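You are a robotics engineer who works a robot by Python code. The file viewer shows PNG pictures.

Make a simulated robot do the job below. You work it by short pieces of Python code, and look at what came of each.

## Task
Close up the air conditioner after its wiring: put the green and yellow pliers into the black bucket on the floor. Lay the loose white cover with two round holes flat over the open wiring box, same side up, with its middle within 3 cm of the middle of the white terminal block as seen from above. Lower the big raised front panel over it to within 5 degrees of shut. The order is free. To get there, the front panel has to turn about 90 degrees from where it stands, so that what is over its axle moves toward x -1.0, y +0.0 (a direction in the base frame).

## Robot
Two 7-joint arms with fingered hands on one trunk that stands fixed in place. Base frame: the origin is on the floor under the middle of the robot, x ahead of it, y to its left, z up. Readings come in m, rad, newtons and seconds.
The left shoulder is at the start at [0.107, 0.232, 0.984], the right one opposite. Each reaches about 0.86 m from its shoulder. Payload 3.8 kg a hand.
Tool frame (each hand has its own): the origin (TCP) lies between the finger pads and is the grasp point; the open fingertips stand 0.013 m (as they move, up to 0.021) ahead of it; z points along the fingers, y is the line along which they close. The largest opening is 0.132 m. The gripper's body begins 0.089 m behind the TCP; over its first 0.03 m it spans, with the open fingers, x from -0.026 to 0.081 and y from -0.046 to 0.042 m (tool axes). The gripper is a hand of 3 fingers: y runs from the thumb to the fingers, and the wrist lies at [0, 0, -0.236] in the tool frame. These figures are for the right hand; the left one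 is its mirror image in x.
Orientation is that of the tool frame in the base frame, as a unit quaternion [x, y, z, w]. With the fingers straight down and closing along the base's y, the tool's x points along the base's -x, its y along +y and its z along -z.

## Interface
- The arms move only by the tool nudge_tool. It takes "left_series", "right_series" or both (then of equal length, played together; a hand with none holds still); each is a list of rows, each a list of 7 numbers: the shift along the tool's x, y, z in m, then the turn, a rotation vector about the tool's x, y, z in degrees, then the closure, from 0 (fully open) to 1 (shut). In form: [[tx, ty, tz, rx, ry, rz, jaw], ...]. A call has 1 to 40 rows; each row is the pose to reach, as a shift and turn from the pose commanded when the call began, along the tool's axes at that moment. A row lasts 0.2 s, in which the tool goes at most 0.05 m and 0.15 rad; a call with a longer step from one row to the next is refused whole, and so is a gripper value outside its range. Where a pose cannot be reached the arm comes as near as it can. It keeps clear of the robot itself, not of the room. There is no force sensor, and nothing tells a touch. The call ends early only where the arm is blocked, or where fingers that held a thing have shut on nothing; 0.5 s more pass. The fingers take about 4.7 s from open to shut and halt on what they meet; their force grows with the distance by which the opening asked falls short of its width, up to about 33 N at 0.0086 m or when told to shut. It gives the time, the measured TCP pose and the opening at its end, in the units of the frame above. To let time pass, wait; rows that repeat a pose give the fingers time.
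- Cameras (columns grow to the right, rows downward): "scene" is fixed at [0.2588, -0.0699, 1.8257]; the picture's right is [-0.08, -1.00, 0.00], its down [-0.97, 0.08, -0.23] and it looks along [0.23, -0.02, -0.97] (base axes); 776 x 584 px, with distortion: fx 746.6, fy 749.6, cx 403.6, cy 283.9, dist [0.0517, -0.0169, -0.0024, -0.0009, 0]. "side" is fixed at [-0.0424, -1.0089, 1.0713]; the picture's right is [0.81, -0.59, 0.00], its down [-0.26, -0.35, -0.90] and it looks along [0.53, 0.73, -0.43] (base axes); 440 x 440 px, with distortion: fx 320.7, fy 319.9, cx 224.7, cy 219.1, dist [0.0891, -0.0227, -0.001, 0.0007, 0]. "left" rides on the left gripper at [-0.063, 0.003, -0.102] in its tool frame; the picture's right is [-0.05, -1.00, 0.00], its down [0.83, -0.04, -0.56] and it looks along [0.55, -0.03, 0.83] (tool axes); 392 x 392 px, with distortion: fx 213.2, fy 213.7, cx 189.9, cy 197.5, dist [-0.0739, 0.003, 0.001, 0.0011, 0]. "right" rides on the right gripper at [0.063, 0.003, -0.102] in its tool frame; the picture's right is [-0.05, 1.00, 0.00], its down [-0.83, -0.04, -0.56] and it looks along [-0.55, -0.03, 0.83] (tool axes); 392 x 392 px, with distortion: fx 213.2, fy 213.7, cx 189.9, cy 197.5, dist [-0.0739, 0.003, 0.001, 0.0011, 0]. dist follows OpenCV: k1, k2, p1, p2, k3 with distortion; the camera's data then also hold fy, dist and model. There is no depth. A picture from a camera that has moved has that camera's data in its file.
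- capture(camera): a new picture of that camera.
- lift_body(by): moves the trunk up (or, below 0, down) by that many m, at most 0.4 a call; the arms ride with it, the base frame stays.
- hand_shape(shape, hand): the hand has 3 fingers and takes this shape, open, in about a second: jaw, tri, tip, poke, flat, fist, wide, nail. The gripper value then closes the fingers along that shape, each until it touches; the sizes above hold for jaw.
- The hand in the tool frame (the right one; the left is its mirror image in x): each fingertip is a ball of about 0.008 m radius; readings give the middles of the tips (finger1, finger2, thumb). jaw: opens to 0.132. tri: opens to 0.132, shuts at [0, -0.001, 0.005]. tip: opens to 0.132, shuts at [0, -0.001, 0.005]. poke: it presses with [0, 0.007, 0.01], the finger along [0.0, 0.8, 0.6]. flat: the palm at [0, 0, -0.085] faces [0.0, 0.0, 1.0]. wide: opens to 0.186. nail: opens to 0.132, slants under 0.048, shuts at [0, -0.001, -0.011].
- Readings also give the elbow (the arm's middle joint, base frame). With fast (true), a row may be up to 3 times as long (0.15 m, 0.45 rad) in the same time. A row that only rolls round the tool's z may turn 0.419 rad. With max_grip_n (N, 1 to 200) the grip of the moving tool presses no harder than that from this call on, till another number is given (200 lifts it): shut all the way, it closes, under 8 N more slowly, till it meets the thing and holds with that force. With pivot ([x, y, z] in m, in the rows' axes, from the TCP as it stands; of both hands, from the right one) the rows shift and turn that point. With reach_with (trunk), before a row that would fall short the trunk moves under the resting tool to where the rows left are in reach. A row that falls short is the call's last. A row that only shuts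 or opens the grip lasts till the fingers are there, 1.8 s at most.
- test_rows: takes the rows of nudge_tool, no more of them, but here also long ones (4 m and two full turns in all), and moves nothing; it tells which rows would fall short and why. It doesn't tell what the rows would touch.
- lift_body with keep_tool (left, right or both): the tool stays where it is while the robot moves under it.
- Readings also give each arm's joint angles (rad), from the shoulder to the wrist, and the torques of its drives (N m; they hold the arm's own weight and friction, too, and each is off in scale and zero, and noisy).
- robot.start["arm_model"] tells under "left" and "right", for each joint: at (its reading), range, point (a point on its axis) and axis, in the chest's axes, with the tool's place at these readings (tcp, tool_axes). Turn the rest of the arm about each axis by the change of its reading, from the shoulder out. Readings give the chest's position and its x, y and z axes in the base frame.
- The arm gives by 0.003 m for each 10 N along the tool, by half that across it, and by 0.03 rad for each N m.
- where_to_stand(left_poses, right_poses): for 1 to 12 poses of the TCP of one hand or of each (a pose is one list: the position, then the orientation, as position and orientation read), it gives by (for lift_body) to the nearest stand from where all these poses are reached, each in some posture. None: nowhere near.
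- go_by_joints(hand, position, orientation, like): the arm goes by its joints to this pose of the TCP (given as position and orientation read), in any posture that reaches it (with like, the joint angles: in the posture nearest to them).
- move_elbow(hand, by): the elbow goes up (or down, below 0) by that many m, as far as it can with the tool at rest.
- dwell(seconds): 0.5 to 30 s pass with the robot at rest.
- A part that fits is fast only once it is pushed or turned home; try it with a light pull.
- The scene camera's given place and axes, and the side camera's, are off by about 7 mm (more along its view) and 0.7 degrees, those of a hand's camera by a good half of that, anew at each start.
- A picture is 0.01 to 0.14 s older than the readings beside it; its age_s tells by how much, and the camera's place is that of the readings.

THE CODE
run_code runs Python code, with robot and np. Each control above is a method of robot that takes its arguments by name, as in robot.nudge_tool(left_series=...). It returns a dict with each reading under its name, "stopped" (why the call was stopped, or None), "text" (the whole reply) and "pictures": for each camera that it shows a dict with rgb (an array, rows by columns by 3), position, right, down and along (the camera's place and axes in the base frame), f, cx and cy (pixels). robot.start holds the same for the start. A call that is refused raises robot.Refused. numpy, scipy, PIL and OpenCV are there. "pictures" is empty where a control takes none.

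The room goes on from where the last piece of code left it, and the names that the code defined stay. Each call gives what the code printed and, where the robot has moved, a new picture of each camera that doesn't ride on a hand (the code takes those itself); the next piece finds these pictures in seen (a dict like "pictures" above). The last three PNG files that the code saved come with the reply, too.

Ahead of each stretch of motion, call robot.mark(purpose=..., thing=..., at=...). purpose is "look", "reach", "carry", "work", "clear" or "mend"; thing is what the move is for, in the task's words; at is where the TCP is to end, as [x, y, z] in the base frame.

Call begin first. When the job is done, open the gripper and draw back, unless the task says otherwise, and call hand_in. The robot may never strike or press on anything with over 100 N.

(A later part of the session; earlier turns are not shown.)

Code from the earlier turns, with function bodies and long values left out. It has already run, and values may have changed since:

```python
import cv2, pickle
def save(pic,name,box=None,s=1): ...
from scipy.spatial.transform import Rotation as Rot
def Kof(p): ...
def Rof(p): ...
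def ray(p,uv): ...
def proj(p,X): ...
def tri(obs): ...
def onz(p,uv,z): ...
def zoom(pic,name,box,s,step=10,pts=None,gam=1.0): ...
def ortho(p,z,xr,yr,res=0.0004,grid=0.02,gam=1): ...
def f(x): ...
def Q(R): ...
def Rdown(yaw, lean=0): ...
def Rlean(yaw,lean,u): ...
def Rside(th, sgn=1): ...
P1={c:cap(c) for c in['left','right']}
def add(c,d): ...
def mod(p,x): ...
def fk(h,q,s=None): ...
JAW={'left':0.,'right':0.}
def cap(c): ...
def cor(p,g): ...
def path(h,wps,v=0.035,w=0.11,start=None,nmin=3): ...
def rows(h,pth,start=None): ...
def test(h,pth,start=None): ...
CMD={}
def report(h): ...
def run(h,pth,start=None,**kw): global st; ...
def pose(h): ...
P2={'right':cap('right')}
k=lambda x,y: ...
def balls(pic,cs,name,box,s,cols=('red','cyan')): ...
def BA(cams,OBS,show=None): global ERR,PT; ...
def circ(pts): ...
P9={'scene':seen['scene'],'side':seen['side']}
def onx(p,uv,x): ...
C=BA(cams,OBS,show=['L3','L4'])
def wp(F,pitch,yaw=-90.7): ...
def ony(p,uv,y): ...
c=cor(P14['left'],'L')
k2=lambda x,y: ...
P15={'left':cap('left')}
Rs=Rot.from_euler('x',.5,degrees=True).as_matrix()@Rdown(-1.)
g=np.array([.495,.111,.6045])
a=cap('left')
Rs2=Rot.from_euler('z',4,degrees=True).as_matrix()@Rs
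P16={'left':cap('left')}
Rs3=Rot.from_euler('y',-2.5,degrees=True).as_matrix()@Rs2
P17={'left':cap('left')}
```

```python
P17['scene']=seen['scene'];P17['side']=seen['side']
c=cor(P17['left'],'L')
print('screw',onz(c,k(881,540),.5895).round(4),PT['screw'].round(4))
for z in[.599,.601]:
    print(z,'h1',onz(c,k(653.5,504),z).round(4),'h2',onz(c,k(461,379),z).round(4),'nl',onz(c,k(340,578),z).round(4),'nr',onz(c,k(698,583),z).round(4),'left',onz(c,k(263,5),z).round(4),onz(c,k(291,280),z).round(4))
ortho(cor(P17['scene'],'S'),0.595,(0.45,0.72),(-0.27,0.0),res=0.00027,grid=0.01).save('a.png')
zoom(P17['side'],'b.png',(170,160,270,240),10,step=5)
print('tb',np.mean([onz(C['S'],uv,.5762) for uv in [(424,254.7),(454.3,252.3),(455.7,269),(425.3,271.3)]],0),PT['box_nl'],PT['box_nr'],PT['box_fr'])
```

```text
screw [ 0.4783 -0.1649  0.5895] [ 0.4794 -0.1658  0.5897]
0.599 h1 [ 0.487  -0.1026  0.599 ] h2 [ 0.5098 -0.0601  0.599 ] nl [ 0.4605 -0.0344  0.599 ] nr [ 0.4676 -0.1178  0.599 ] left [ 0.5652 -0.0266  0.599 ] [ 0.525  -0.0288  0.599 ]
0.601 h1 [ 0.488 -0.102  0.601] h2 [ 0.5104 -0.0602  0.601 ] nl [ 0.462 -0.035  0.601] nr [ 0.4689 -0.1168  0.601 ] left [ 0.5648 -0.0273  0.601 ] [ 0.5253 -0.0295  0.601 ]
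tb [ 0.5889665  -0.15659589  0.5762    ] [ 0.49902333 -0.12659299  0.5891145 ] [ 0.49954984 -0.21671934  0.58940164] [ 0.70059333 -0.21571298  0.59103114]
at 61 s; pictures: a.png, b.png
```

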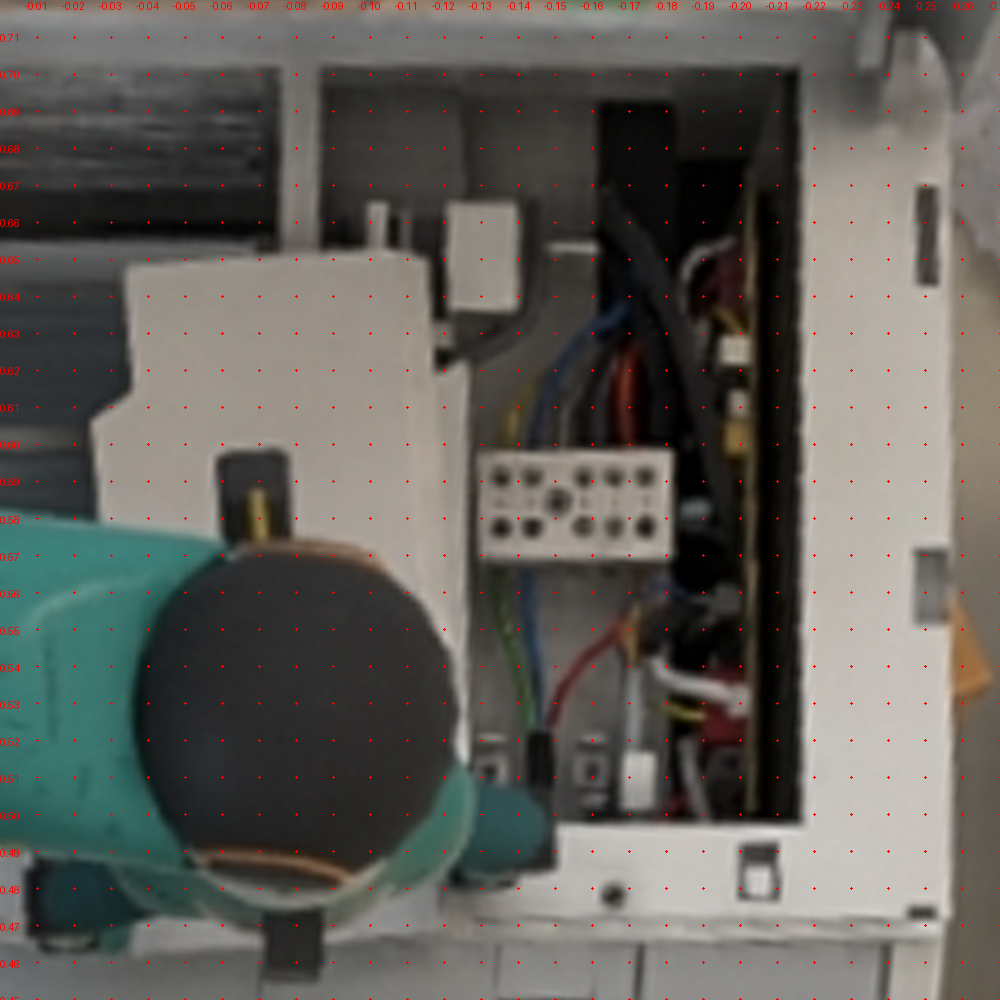

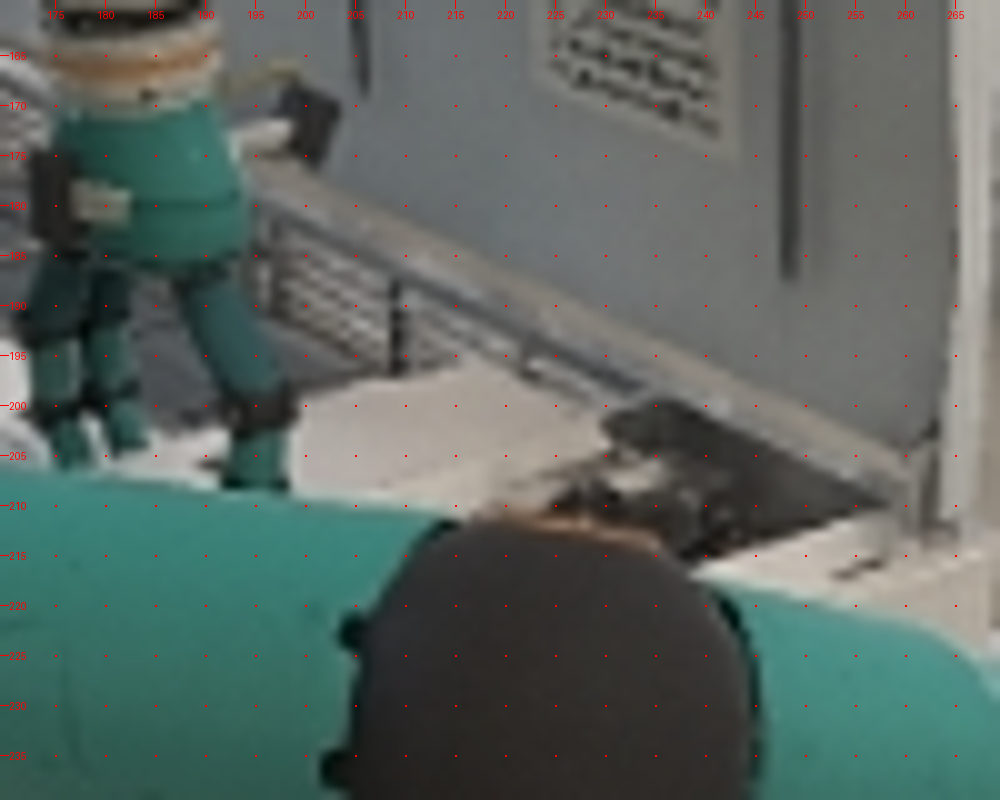

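```python
Rf=Rot.from_euler('x',.5,degrees=True).as_matrix()@Rdown(-.5)
Rf2=Rot.from_euler('y',-2.5,degrees=True).as_matrix()@Rf
Rf3=Rot.from_euler('y',-1.5,degrees=True).as_matrix()@Rf
robot.mark(purpose='carry',thing='loose white cover',at=[.5047,-.1672,.6045])
run('left',path('left',[([.484,-.160,.6045],Rs3,1.),([.490,-.1672,.6045],Rf2,1.),([.5047,-.1672,.6045],Rf3,1.)],v=.012,w=.03,start=CMD['left']),start=CMD['left'])
P18={c:cap(c) for c in['left','scene']}
zoom(P18['left'],'a.png',(0,0,392,392),2.7,step=20)
ortho(cor(P18['scene'],'S'),0.595,(0.45,0.72),(-0.3,-.03),res=0.00027,grid=0.01).save('b.png')
```

```text
t 63.9 stopped None left [ 0.5092 -0.1574  0.6056] open 0.0991 chest [0.128, 0.0017, 0.7196]
 err [0.0045 0.0098 0.0011] [ 1.44 -0.57 -0.18]
 tips [[0.5222, -0.0932, 0.6057], [0.4976, -0.0876, 0.6057], [0.5083, -0.1992, 0.6007]] [[-0.0122, 0.0643, 0.0025], [0.0125, 0.0696, 0.0018], [0.0005, -0.042, 0.0035]]
 q [2.707, 0.346, -1.386, 1.321, -1.328, 1.665, -0.023] tau [14.99, -5.66, 10.44, -0.46, 1.52, -6.29, 0.35] elbow [0.4698, 0.1288, 0.816]
["left joints allow a turn about the tool's z of: [2.967, -3.142]"]
at 64 s; pictures: scene, side, a.png, b.png
```

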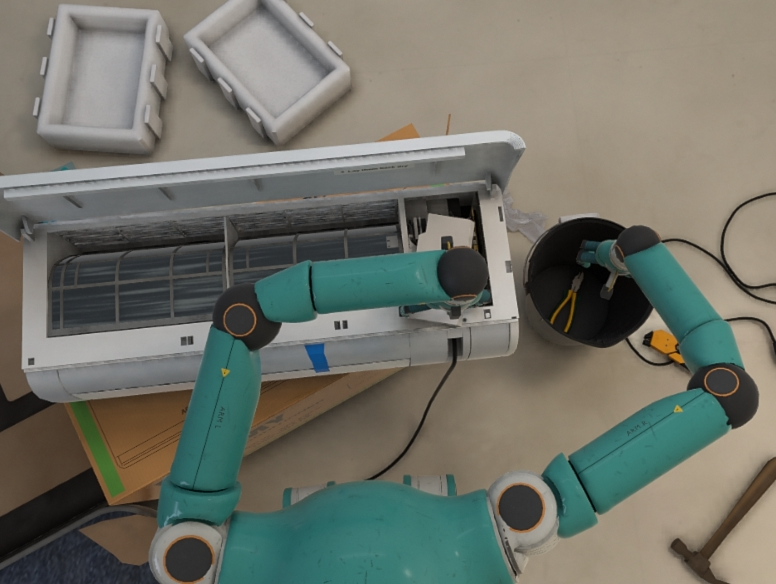

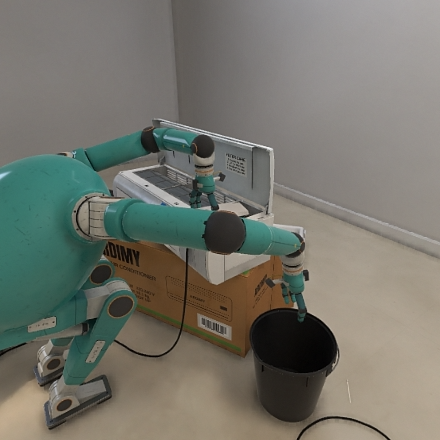

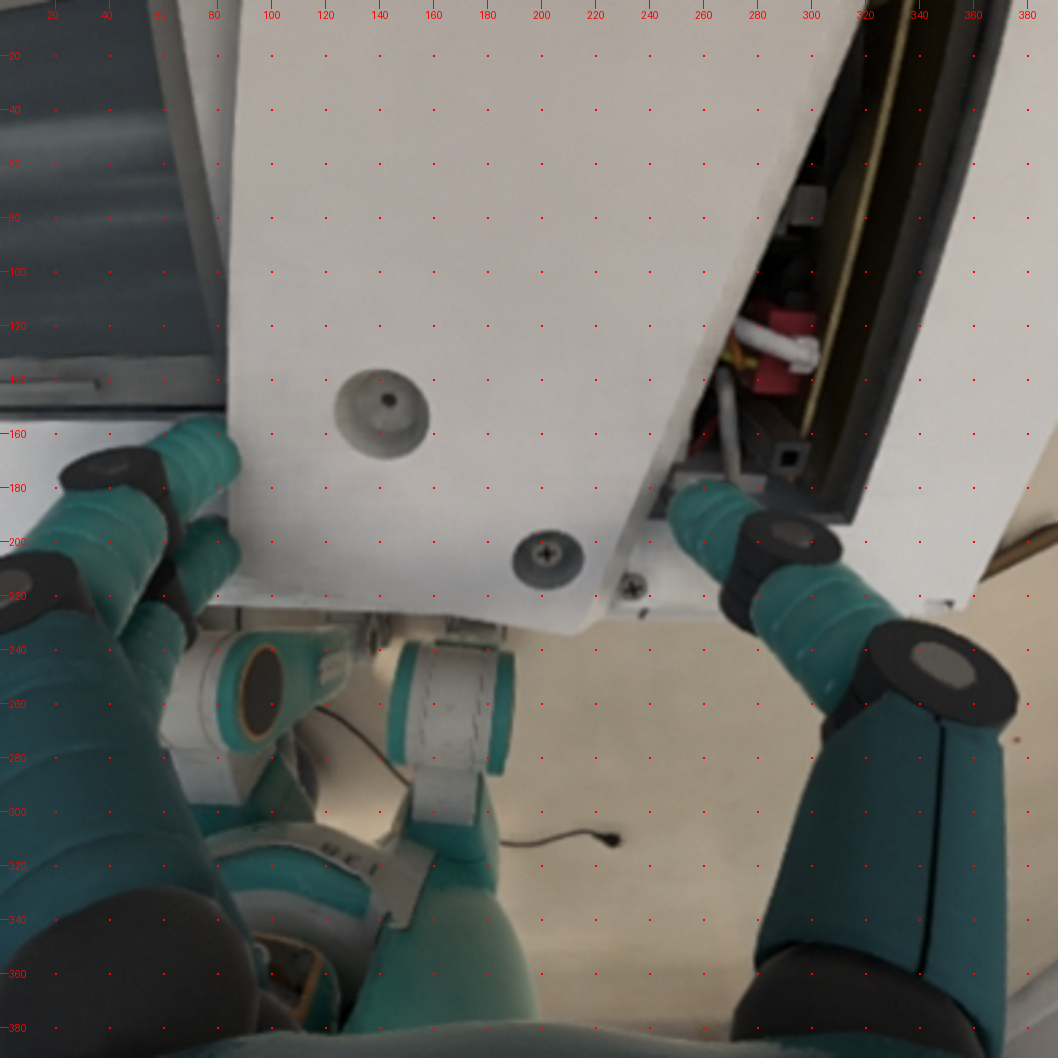

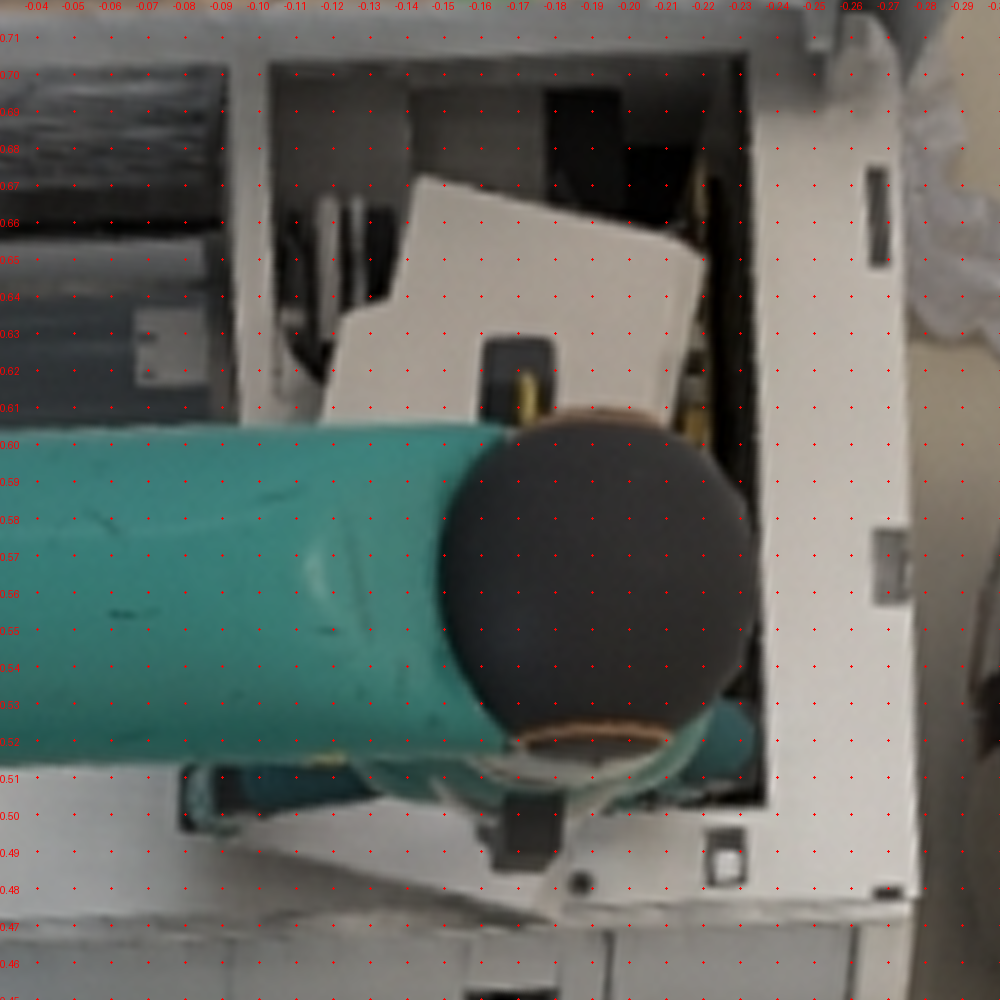

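```python
robot.mark(purpose='mend',thing='loose white cover',at=[.508,-.138,.605])
Rb=Rot.from_euler('y',-1.5,degrees=True).as_matrix()@Rot.from_euler('x',.5,degrees=True).as_matrix()@Rdown(-1.)
run('left',path('left',[([.508,-.138,.605],Rb,1.)],v=.008,start=CMD['left']),start=CMD['left'])
P19={c:cap(c) for c in['left','scene']}
zoom(P19['left'],'a.png',(0,0,392,392),2.7,step=20)
ortho(cor(P19['scene'],'S'),0.5895,(0.45,0.72),(-0.3,-.03),res=0.00027,grid=0.01).save('b.png')
zoom(P17['left'],'c.png',(300,160,392,230),10)
```

```text
t 65.7 stopped None left [ 0.5086 -0.1378  0.6056] open 0.0828 chest [0.1282, 0.0008, 0.7195]
 err [0.0006 0.0002 0.0006] [ 0.06 -0.22 -0.15]
 tips [[0.521, -0.0895, 0.601], [0.4976, -0.0849, 0.601], [0.5083, -0.1885, 0.599]] [[-0.0113, 0.0485, 0.0054], [0.0122, 0.0526, 0.0048], [-0.0005, -0.0508, 0.0061]]
 q [2.688, 0.426, -1.374, 1.426, -1.326, 1.644, -0.003] tau [13.84, 3.51, 5.56, -0.98, 0.32, -0.11, -0.08] elbow [0.4786, 0.1524, 0.8139]
["left joints allow a turn about the tool's z of: [2.967, -3.142]"]
at 66 s; pictures: scene, side, a.png, b.png, c.png
```

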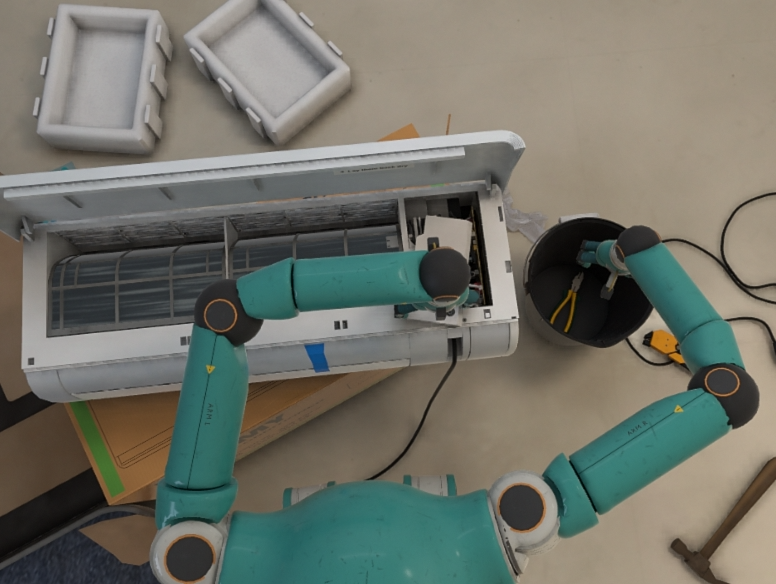

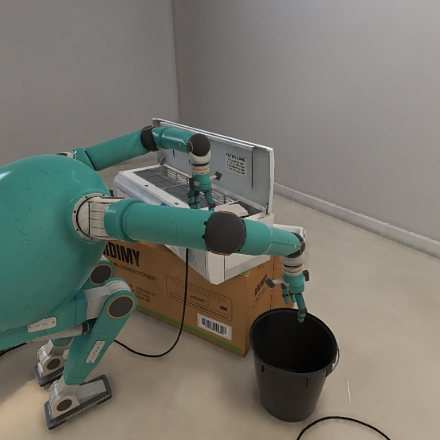

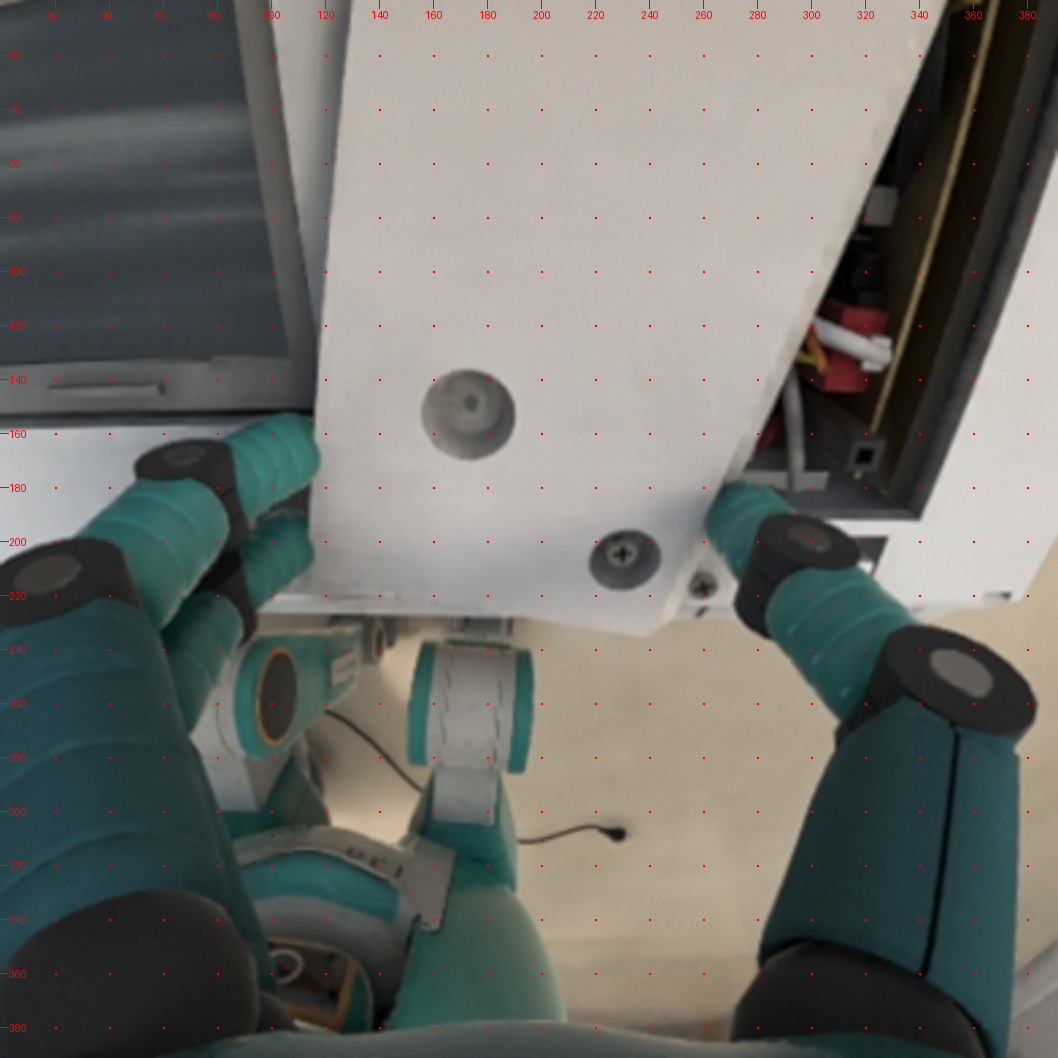

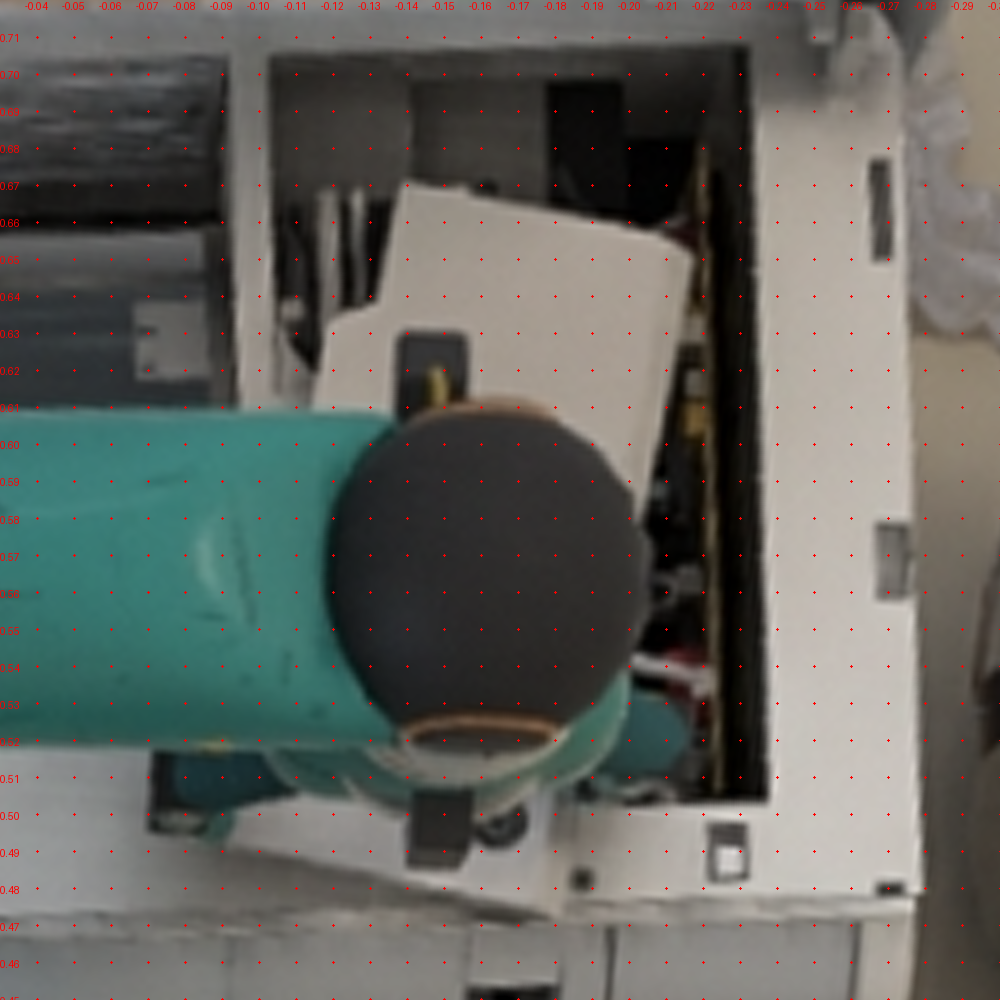

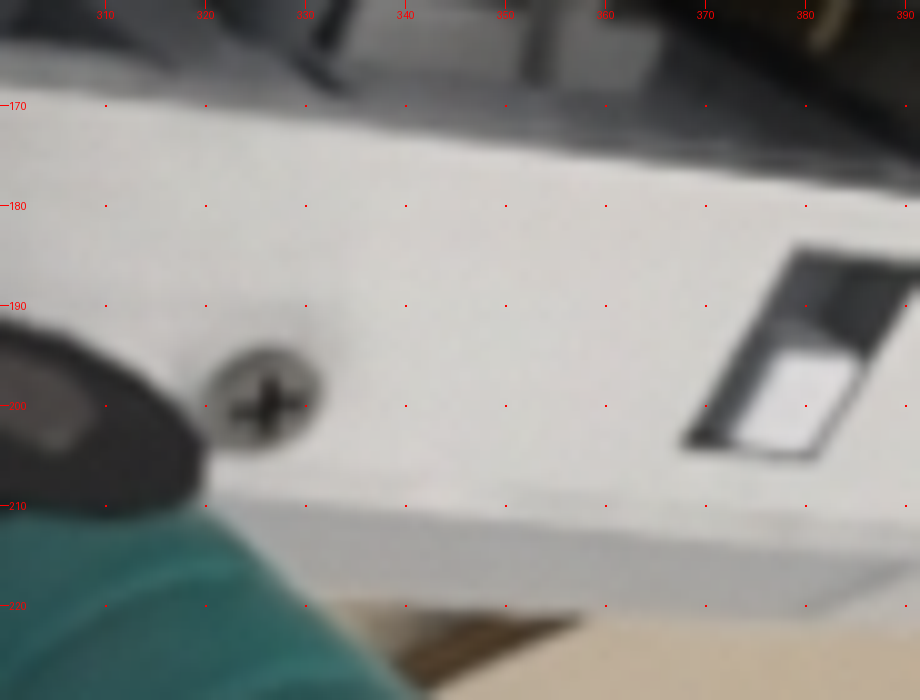

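```python
c=cor(P19['left'],'L')
print('screw',onz(c,k(703,585),.591).round(4),'box_nr',onz(c,k(920,519),.5895).round(4))
for z in[.599,.601]:
    print(z,'h1',onz(c,k(625,560),z).round(4),'h2',onz(c,k(468,414),z).round(4),'nr',onz(c,k(648,637),z).round(4),'left',onz(c,k(351,5),z).round(4),onz(c,k(316,400),z).round(4))
print('right edge',onz(c,k(945,5),.5895).round(4),onz(c,k(745,468),.5895).round(4))
sc=cor(P19['scene'],'S')
# register unit shift by image alignment
A=np.array(ortho(cor(P9['scene'],'S'),0.5895,(0.46,0.73),(-0.30,0.62),res=0.001,grid=5).convert('L'));Bm=np.array(ortho(sc,0.5895,(0.46,0.73),(-0.30,0.62),res=0.001,grid=5).convert('L'))
def match(x,y,h=12):
    r=int((0.73-x)/.001);cc=int((0.62-y)/.001);T=A[max(r-h,0):r+h,cc-h:cc+h];r0=max(r-h-15,0);c0=max(cc-h-10,0);W=Bm[r0:r+h+15,c0:cc+h+35]
    m=cv2.matchTemplate(W,T,cv2.TM_CCOEFF_NORMED);i,j=np.unravel_index(m.argmax(),m.shape);return round(-(r0+i-max(r-h,0))*.001,3),round(-(c0+j-(cc-h))*.001,3),round(float(m.max()),2)
for xy in [(.487,-.206),(.563,-.252),(.658,-.251),(.70,-.083),(.492,.041),(.627,-.058),(.60,.55)]: print(xy,match(*xy))
```

```text
screw [ 0.4831 -0.1851  0.591 ] box_nr [ 0.5034 -0.2357  0.5895]
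0.599 h1 [ 0.4954 -0.1624  0.599 ] h2 [ 0.5289 -0.1271  0.599 ] nr [ 0.4725 -0.1712  0.599 ] left [ 0.5929 -0.11    0.599 ] [ 0.531  -0.0972  0.599 ]
0.601 h1 [ 0.4968 -0.1619  0.601 ] h2 [ 0.5296 -0.1273  0.601 ] nr [ 0.4742 -0.1706  0.601 ] left [ 0.5925 -0.1104  0.601 ] [ 0.5317 -0.0979  0.601 ]
right edge [ 0.6009 -0.2049  0.5895] [ 0.5149 -0.1887  0.5895]
(0.487, -0.206) (np.float64(0.005), np.float64(-0.021), 0.93)
(0.563, -0.252) (np.float64(0.006), np.float64(-0.019), 0.98)
(0.658, -0.251) (np.float64(0.003), np.float64(-0.017), 0.96)
(0.7, -0.083) (np.float64(0.001), np.float64(-0.016), 0.98)
(0.492, 0.041) (np.float64(-0.001), np.float64(-0.021), 0.96)
(0.627, -0.058) (np.float64(0.001), np.float64(-0.018), 0.95)
(0.6, 0.55) (np.float64(0.01), np.float64(-0.018), 0.9)
at 66 s; pictures: none, as the robot has not moved
```

```python
def R2(a): a=np.radians(a);return np.array([[np.cos(a),-np.sin(a)],[np.sin(a),np.cos(a)]])
def cw(cx,cy,yaw):
    ctr=np.array([cx,cy])+R2(yaw)@[.0915,.0468];t=ctr+R2(yaw)@[-.0639,.0026]
    return ([t[0],t[1],.605],Rot.from_euler('z',yaw+11.5,degrees=True).as_matrix()@Rb,1.)
print(cw(.4711,-.1809,-11.5)[0],cw(.491,-.2088,1.25)[0])
robot.mark(purpose='mend',thing='loose white cover',at=cw(.491,-.2088,1.25)[0])
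run('left',path('left',[cw(.474,-.177,-10),cw(.492,-.178,-2)],v=.008,w=.04,start=CMD['left']),start=CMD['left'])
P20={c:cap(c) for c in['left','scene']}
zoom(P20['left'],'a.png',(0,0,392,392),2.7,step=20)
ortho(cor(P20['scene'],'S'),0.595,(0.45,0.72),(-0.3,-.03),res=0.00027,grid=0.01).save('b.png')
```

```text
[np.float64(0.5079946978077445), np.float64(-0.13799427458164568), 0.605] [np.float64(0.5175157766266982), np.float64(-0.15880966503529861), 0.605]
t 67.4 stopped None left [ 0.5212 -0.1291  0.6047] open 0.0812 chest [0.1282, 0.0007, 0.7195]
 err [-0.0001  0.0005 -0.0003] [-0.27 -0.29 -0.14]
 tips [[0.5267, -0.0807, 0.6], [0.5015, -0.0801, 0.5996], [0.5293, -0.1792, 0.5984]] [[-0.0123, 0.0471, 0.0053], [0.0125, 0.0513, 0.0049], [-0.0005, -0.0508, 0.0061]]
 q [2.684, 0.45, -1.384, 1.412, -1.323, 1.642, 0.12] tau [13.94, 4.94, 5.05, -1.43, -0.22, 0.23, 0.11] elbow [0.4795, 0.1646, 0.8131]
["left joints allow a turn about the tool's z of: [3.142, -2.967]"]
at 67 s; pictures: scene, side, a.png, b.png
```

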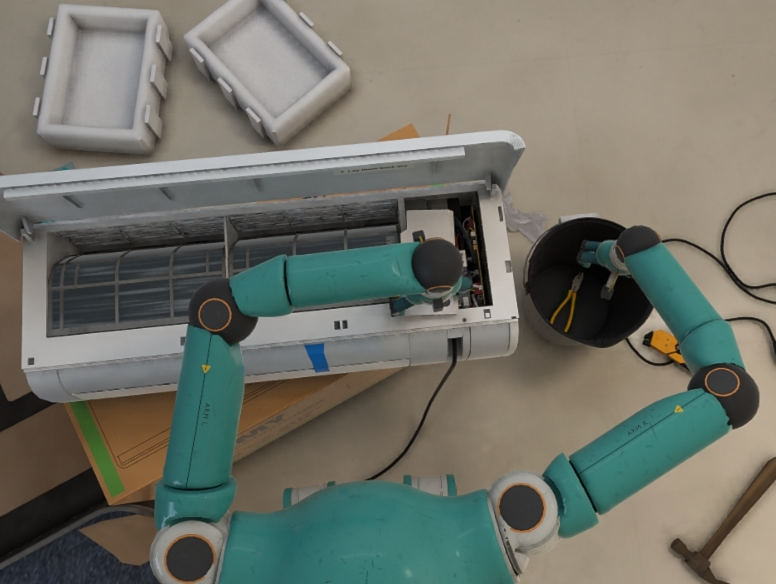

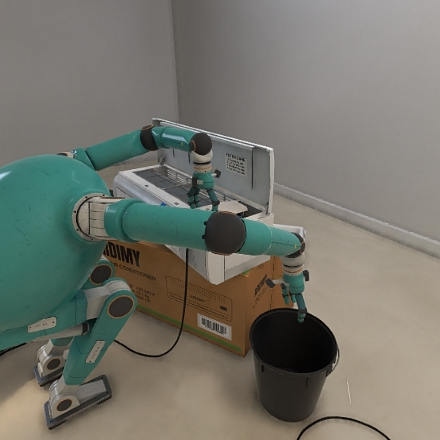

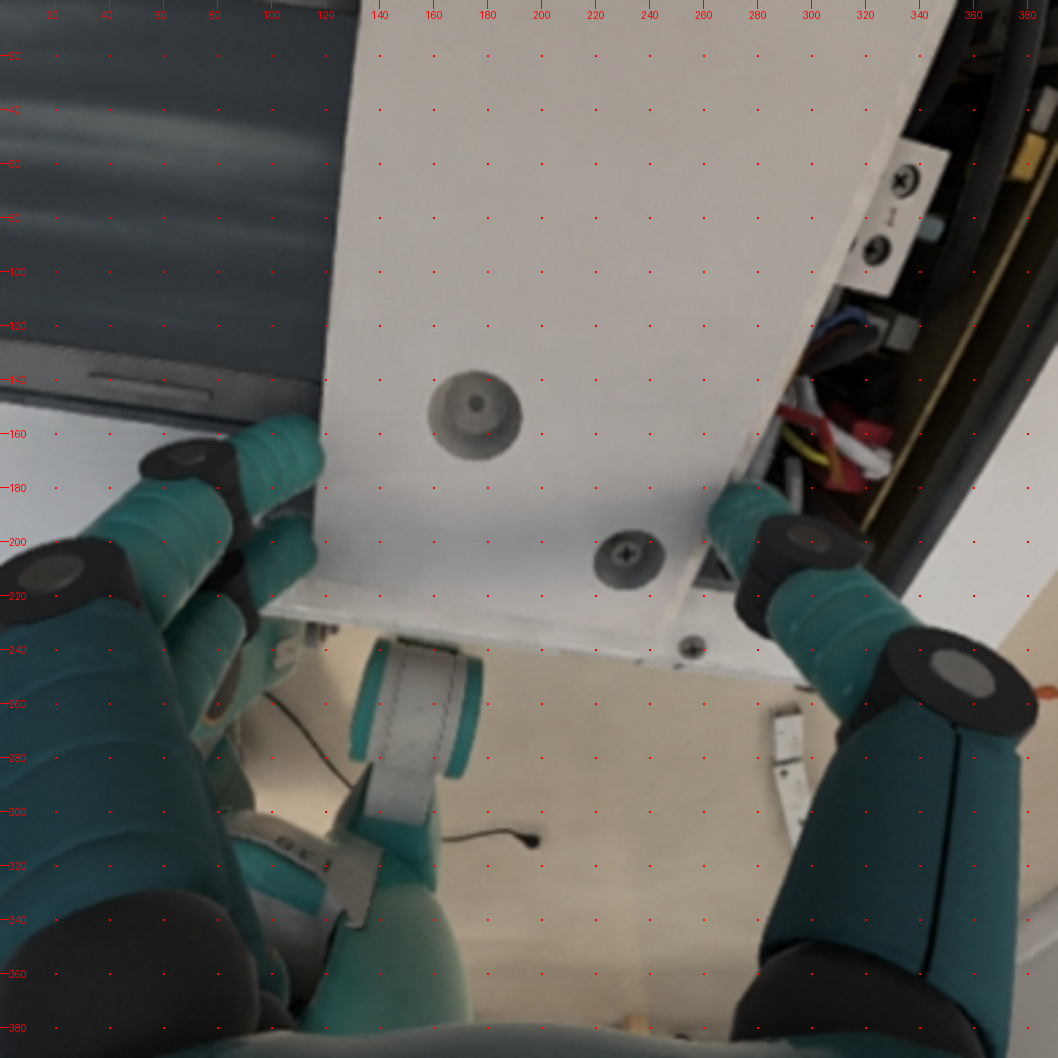

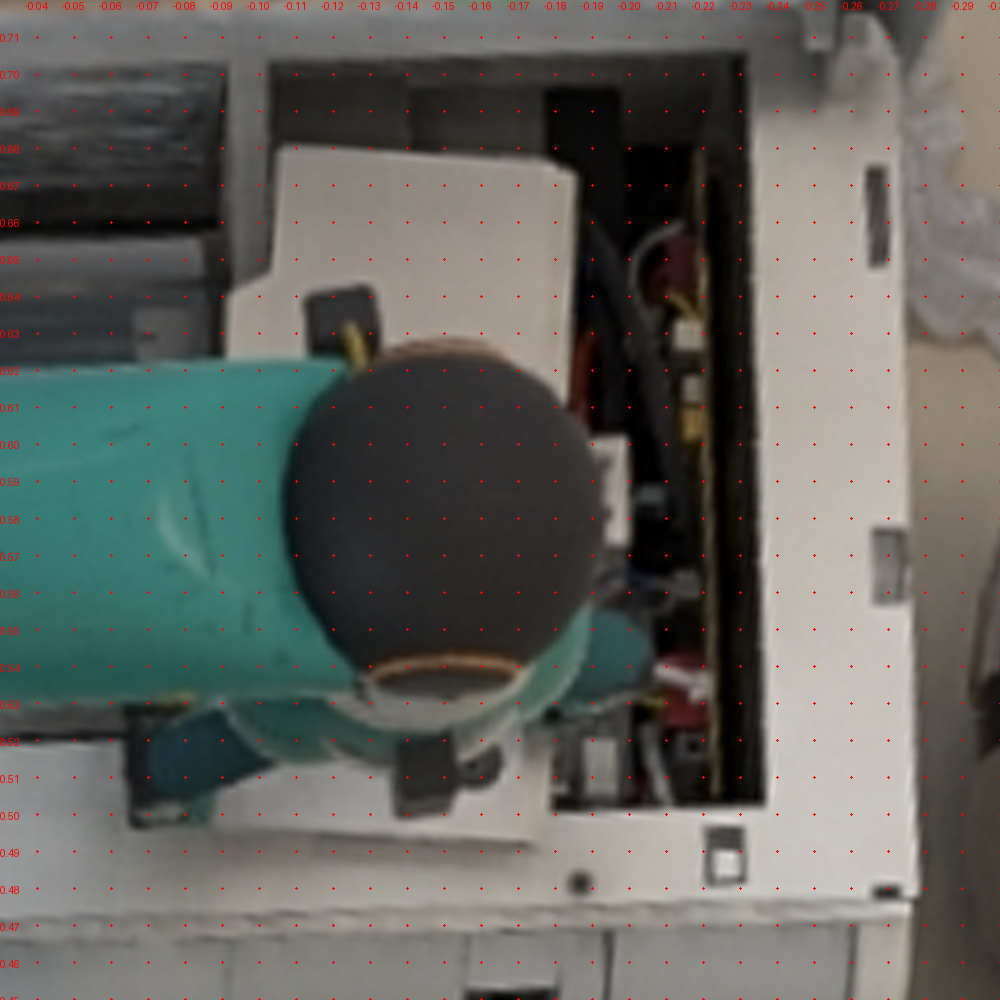

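```python
robot.mark(purpose='carry',thing='loose white cover',at=cw(.4905,-.2105,1.5)[0])
run('left',path('left',[cw(.4905,-.2105,1.5)],v=.008,w=.04,start=CMD['left']),start=CMD['left'])
P21={c:cap(c) for c in['left','scene']}
zoom(P21['left'],'a.png',(0,0,392,392),2.7,step=20)
ortho(cor(P21['scene'],'S'),0.595,(0.45,0.72),(-0.3,-.03),res=0.00027,grid=0.01).save('b.png')
```

```text
t 68.9 stopped None left [ 0.5171 -0.1608  0.6057] open 0.0811 chest [0.1282, 0.0007, 0.7195]
 err [ 0.0003 -0.0004  0.0007] [-0.19 -0.31 -0.07]
 tips [[0.5195, -0.1121, 0.601], [0.4944, -0.1131, 0.6007], [0.5283, -0.2103, 0.5994]] [[-0.0123, 0.0471, 0.0053], [0.0125, 0.0513, 0.0049], [-0.0005, -0.0508, 0.0061]]
 q [2.704, 0.349, -1.389, 1.293, -1.323, 1.648, 0.168] tau [14.59, 4.07, 5.19, -0.92, 0.09, -0.29, 0.0] elbow [0.4698, 0.1314, 0.8152]
["left joints allow a turn about the tool's z of: [3.142, -2.967]"]
at 69 s; pictures: scene, side, a.png, b.png
```

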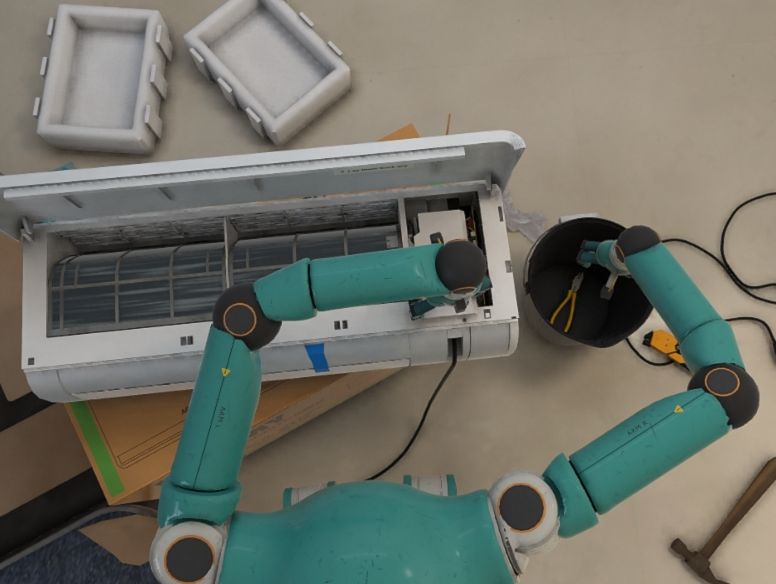

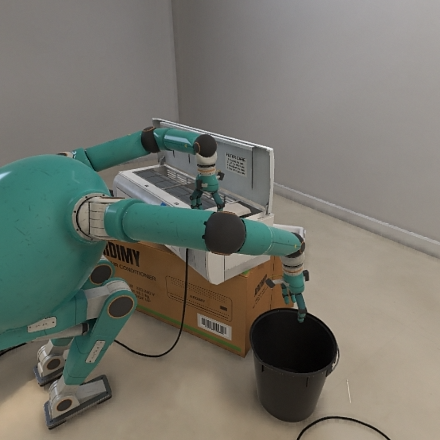

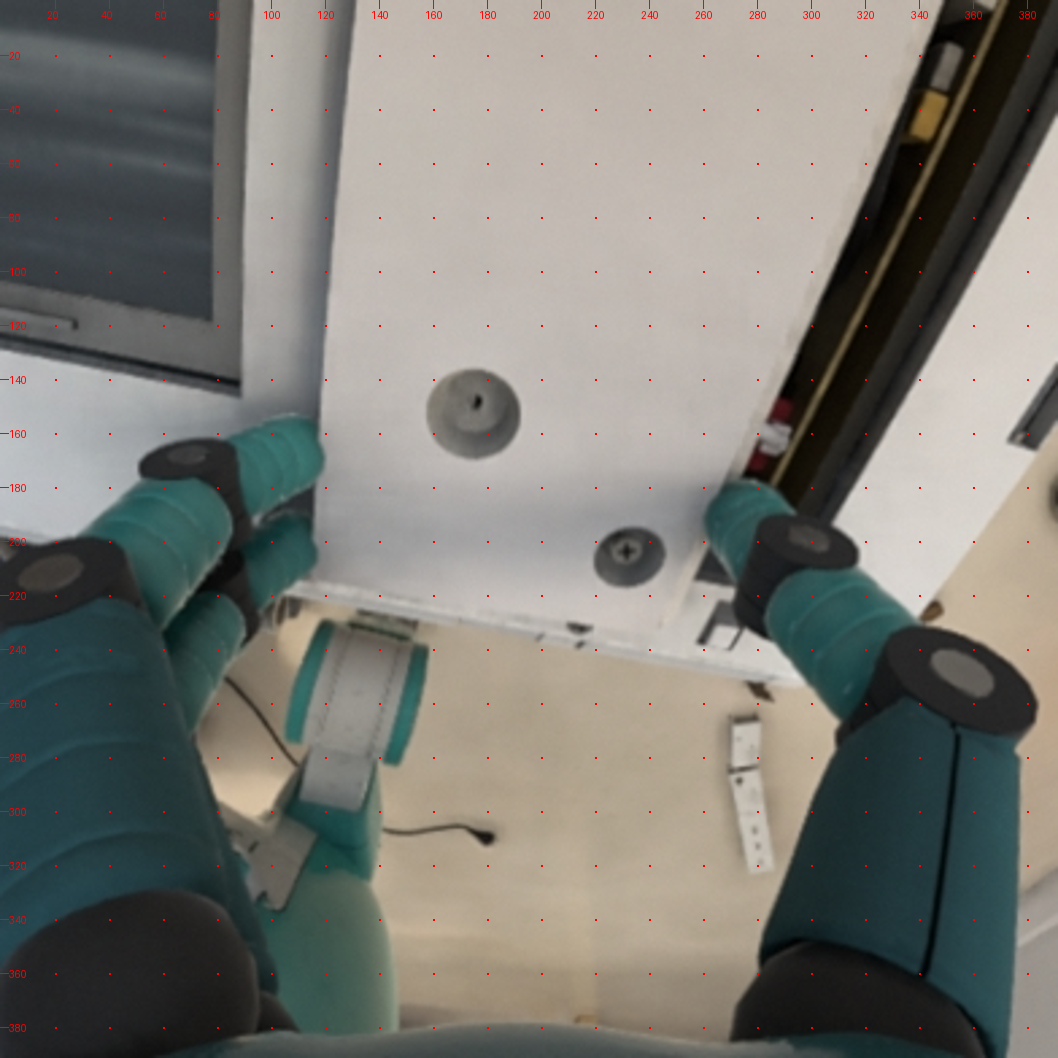

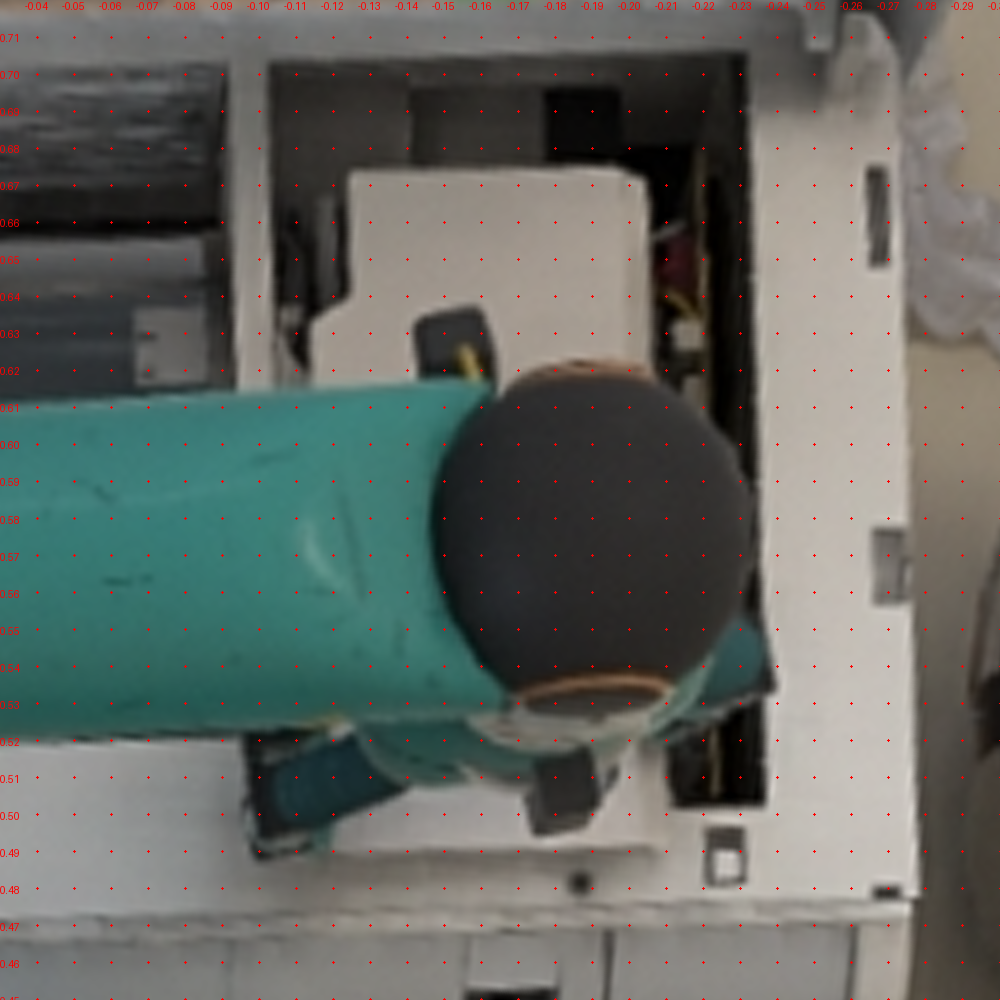

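```python
robot.mark(purpose='clear',thing='loose white cover',at=[.41,.10,.73])
g,Rg=CMD['left'];s0=CMD['left'];JAW['left']=.44
run('left',[(g,Rg,.44)]+path('left',[(g+[-.003,.002,.035],Rg,.42)],v=.014,start=s0),start=s0)
P22={c:cap(c) for c in['left','scene','side']}
zoom(P22['left'],'a.png',(0,0,392,392),2.7,step=20)
zoom(P22['side'],'b.png',(185,175,275,240),11,step=5)
```

```text
t 71.6 stopped None left [ 0.5133 -0.1577  0.6398] open 0.1063 chest [0.1283, 0.0007, 0.7195]
 err [-0.0005  0.0007 -0.0002] [-0.07 -0.3  -0.06]
 tips [[0.5126, -0.0954, 0.6357], [0.4893, -0.1005, 0.6338], [0.5264, -0.2197, 0.6353]] [[-0.0121, 0.0611, 0.0049], [0.0118, 0.0609, 0.0061], [0.0001, -0.0634, 0.0041]]
 q [2.754, 0.354, -1.354, 1.262, -1.286, 1.703, 0.152] tau [15.19, 5.1, 5.3, -1.54, 0.09, 0.11, 0.03] elbow [0.4651, 0.132, 0.8332]
["left joints allow a turn about the tool's z of: [3.142, -2.967]"]
at 72 s; pictures: scene, side, a.png, b.png
```

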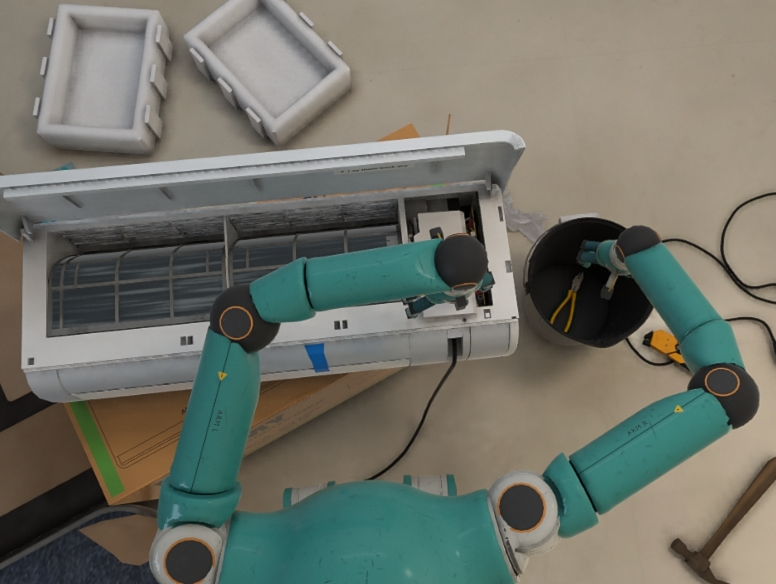

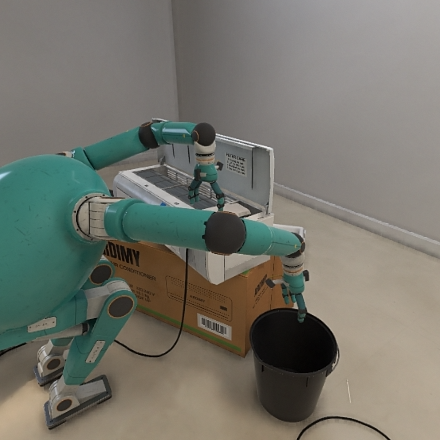

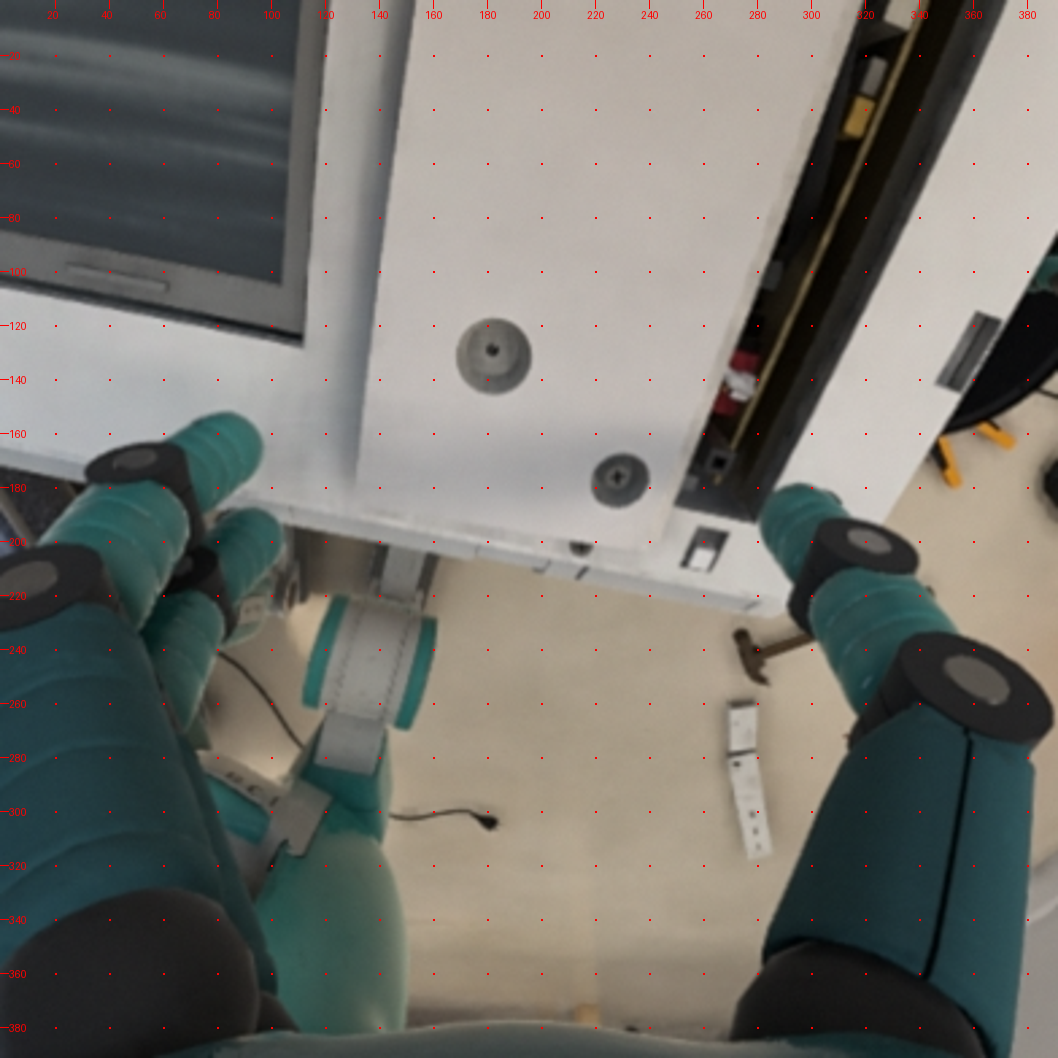

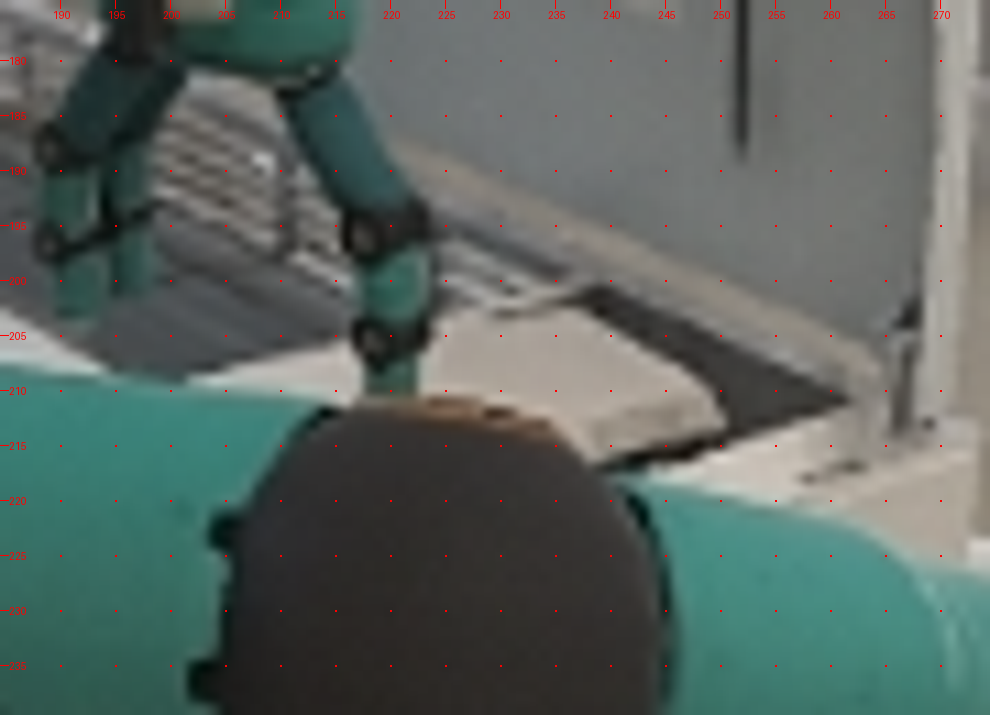

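```python
sc=cor(P22['scene'],'S');sd=cor(P22['side'],'D');c=cor(P22['left'],'L')
ortho(sc,0.595,(0.45,0.72),(-0.3,-.03),res=0.00027,grid=0.01).save('a.png')
def su(x,y): return tuple(proj(sc,[x,y,.595])[0])
print('far right bottom',tri([(sc,su(.672,-.2047)),(sd,(250.8,213.4))]))
print('far left top',tri([(sc,su(.674,-.124)),(sd,(237.5,202.3))]))
print('hole1',tri([(cor(P21['left'],'L'),k(629.5,557)),(c,k(621,480))]),'hole2',tri([(cor(P21['left'],'L'),k(473,413)),(c,k(493.5,356))]))
print(onz(c,k(621,480),.599),onz(c,k(493.5,356),.599))
zoom(P2['right'],'b.png',(55,275,125,350),12,step=5,gam=.6)
zoom(P1['right'],'c.png',(135,215,185,275),14,step=5,gam=.8)
```

```text
far right bottom (array([ 0.6766, -0.2062,  0.5798]), [[-0.1, 0.2], [0.1, -0.1]])
far left top (array([ 0.6755, -0.125 ,  0.5958]), [[0.5, -1.0], [-0.5, 0.1]])
hole1 (array([ 0.5081, -0.1894,  0.5942]), [[-0.5, 0.1], [0.4, -0.0]]) hole2 (array([ 0.5317, -0.1458,  0.5891]), [[-0.4, -0.1], [0.3, 0.1]])
[ 0.51004586 -0.18760545  0.599     ] [ 0.53432978 -0.14534534  0.599     ]
at 72 s; pictures: a.png, b.png, c.png
```

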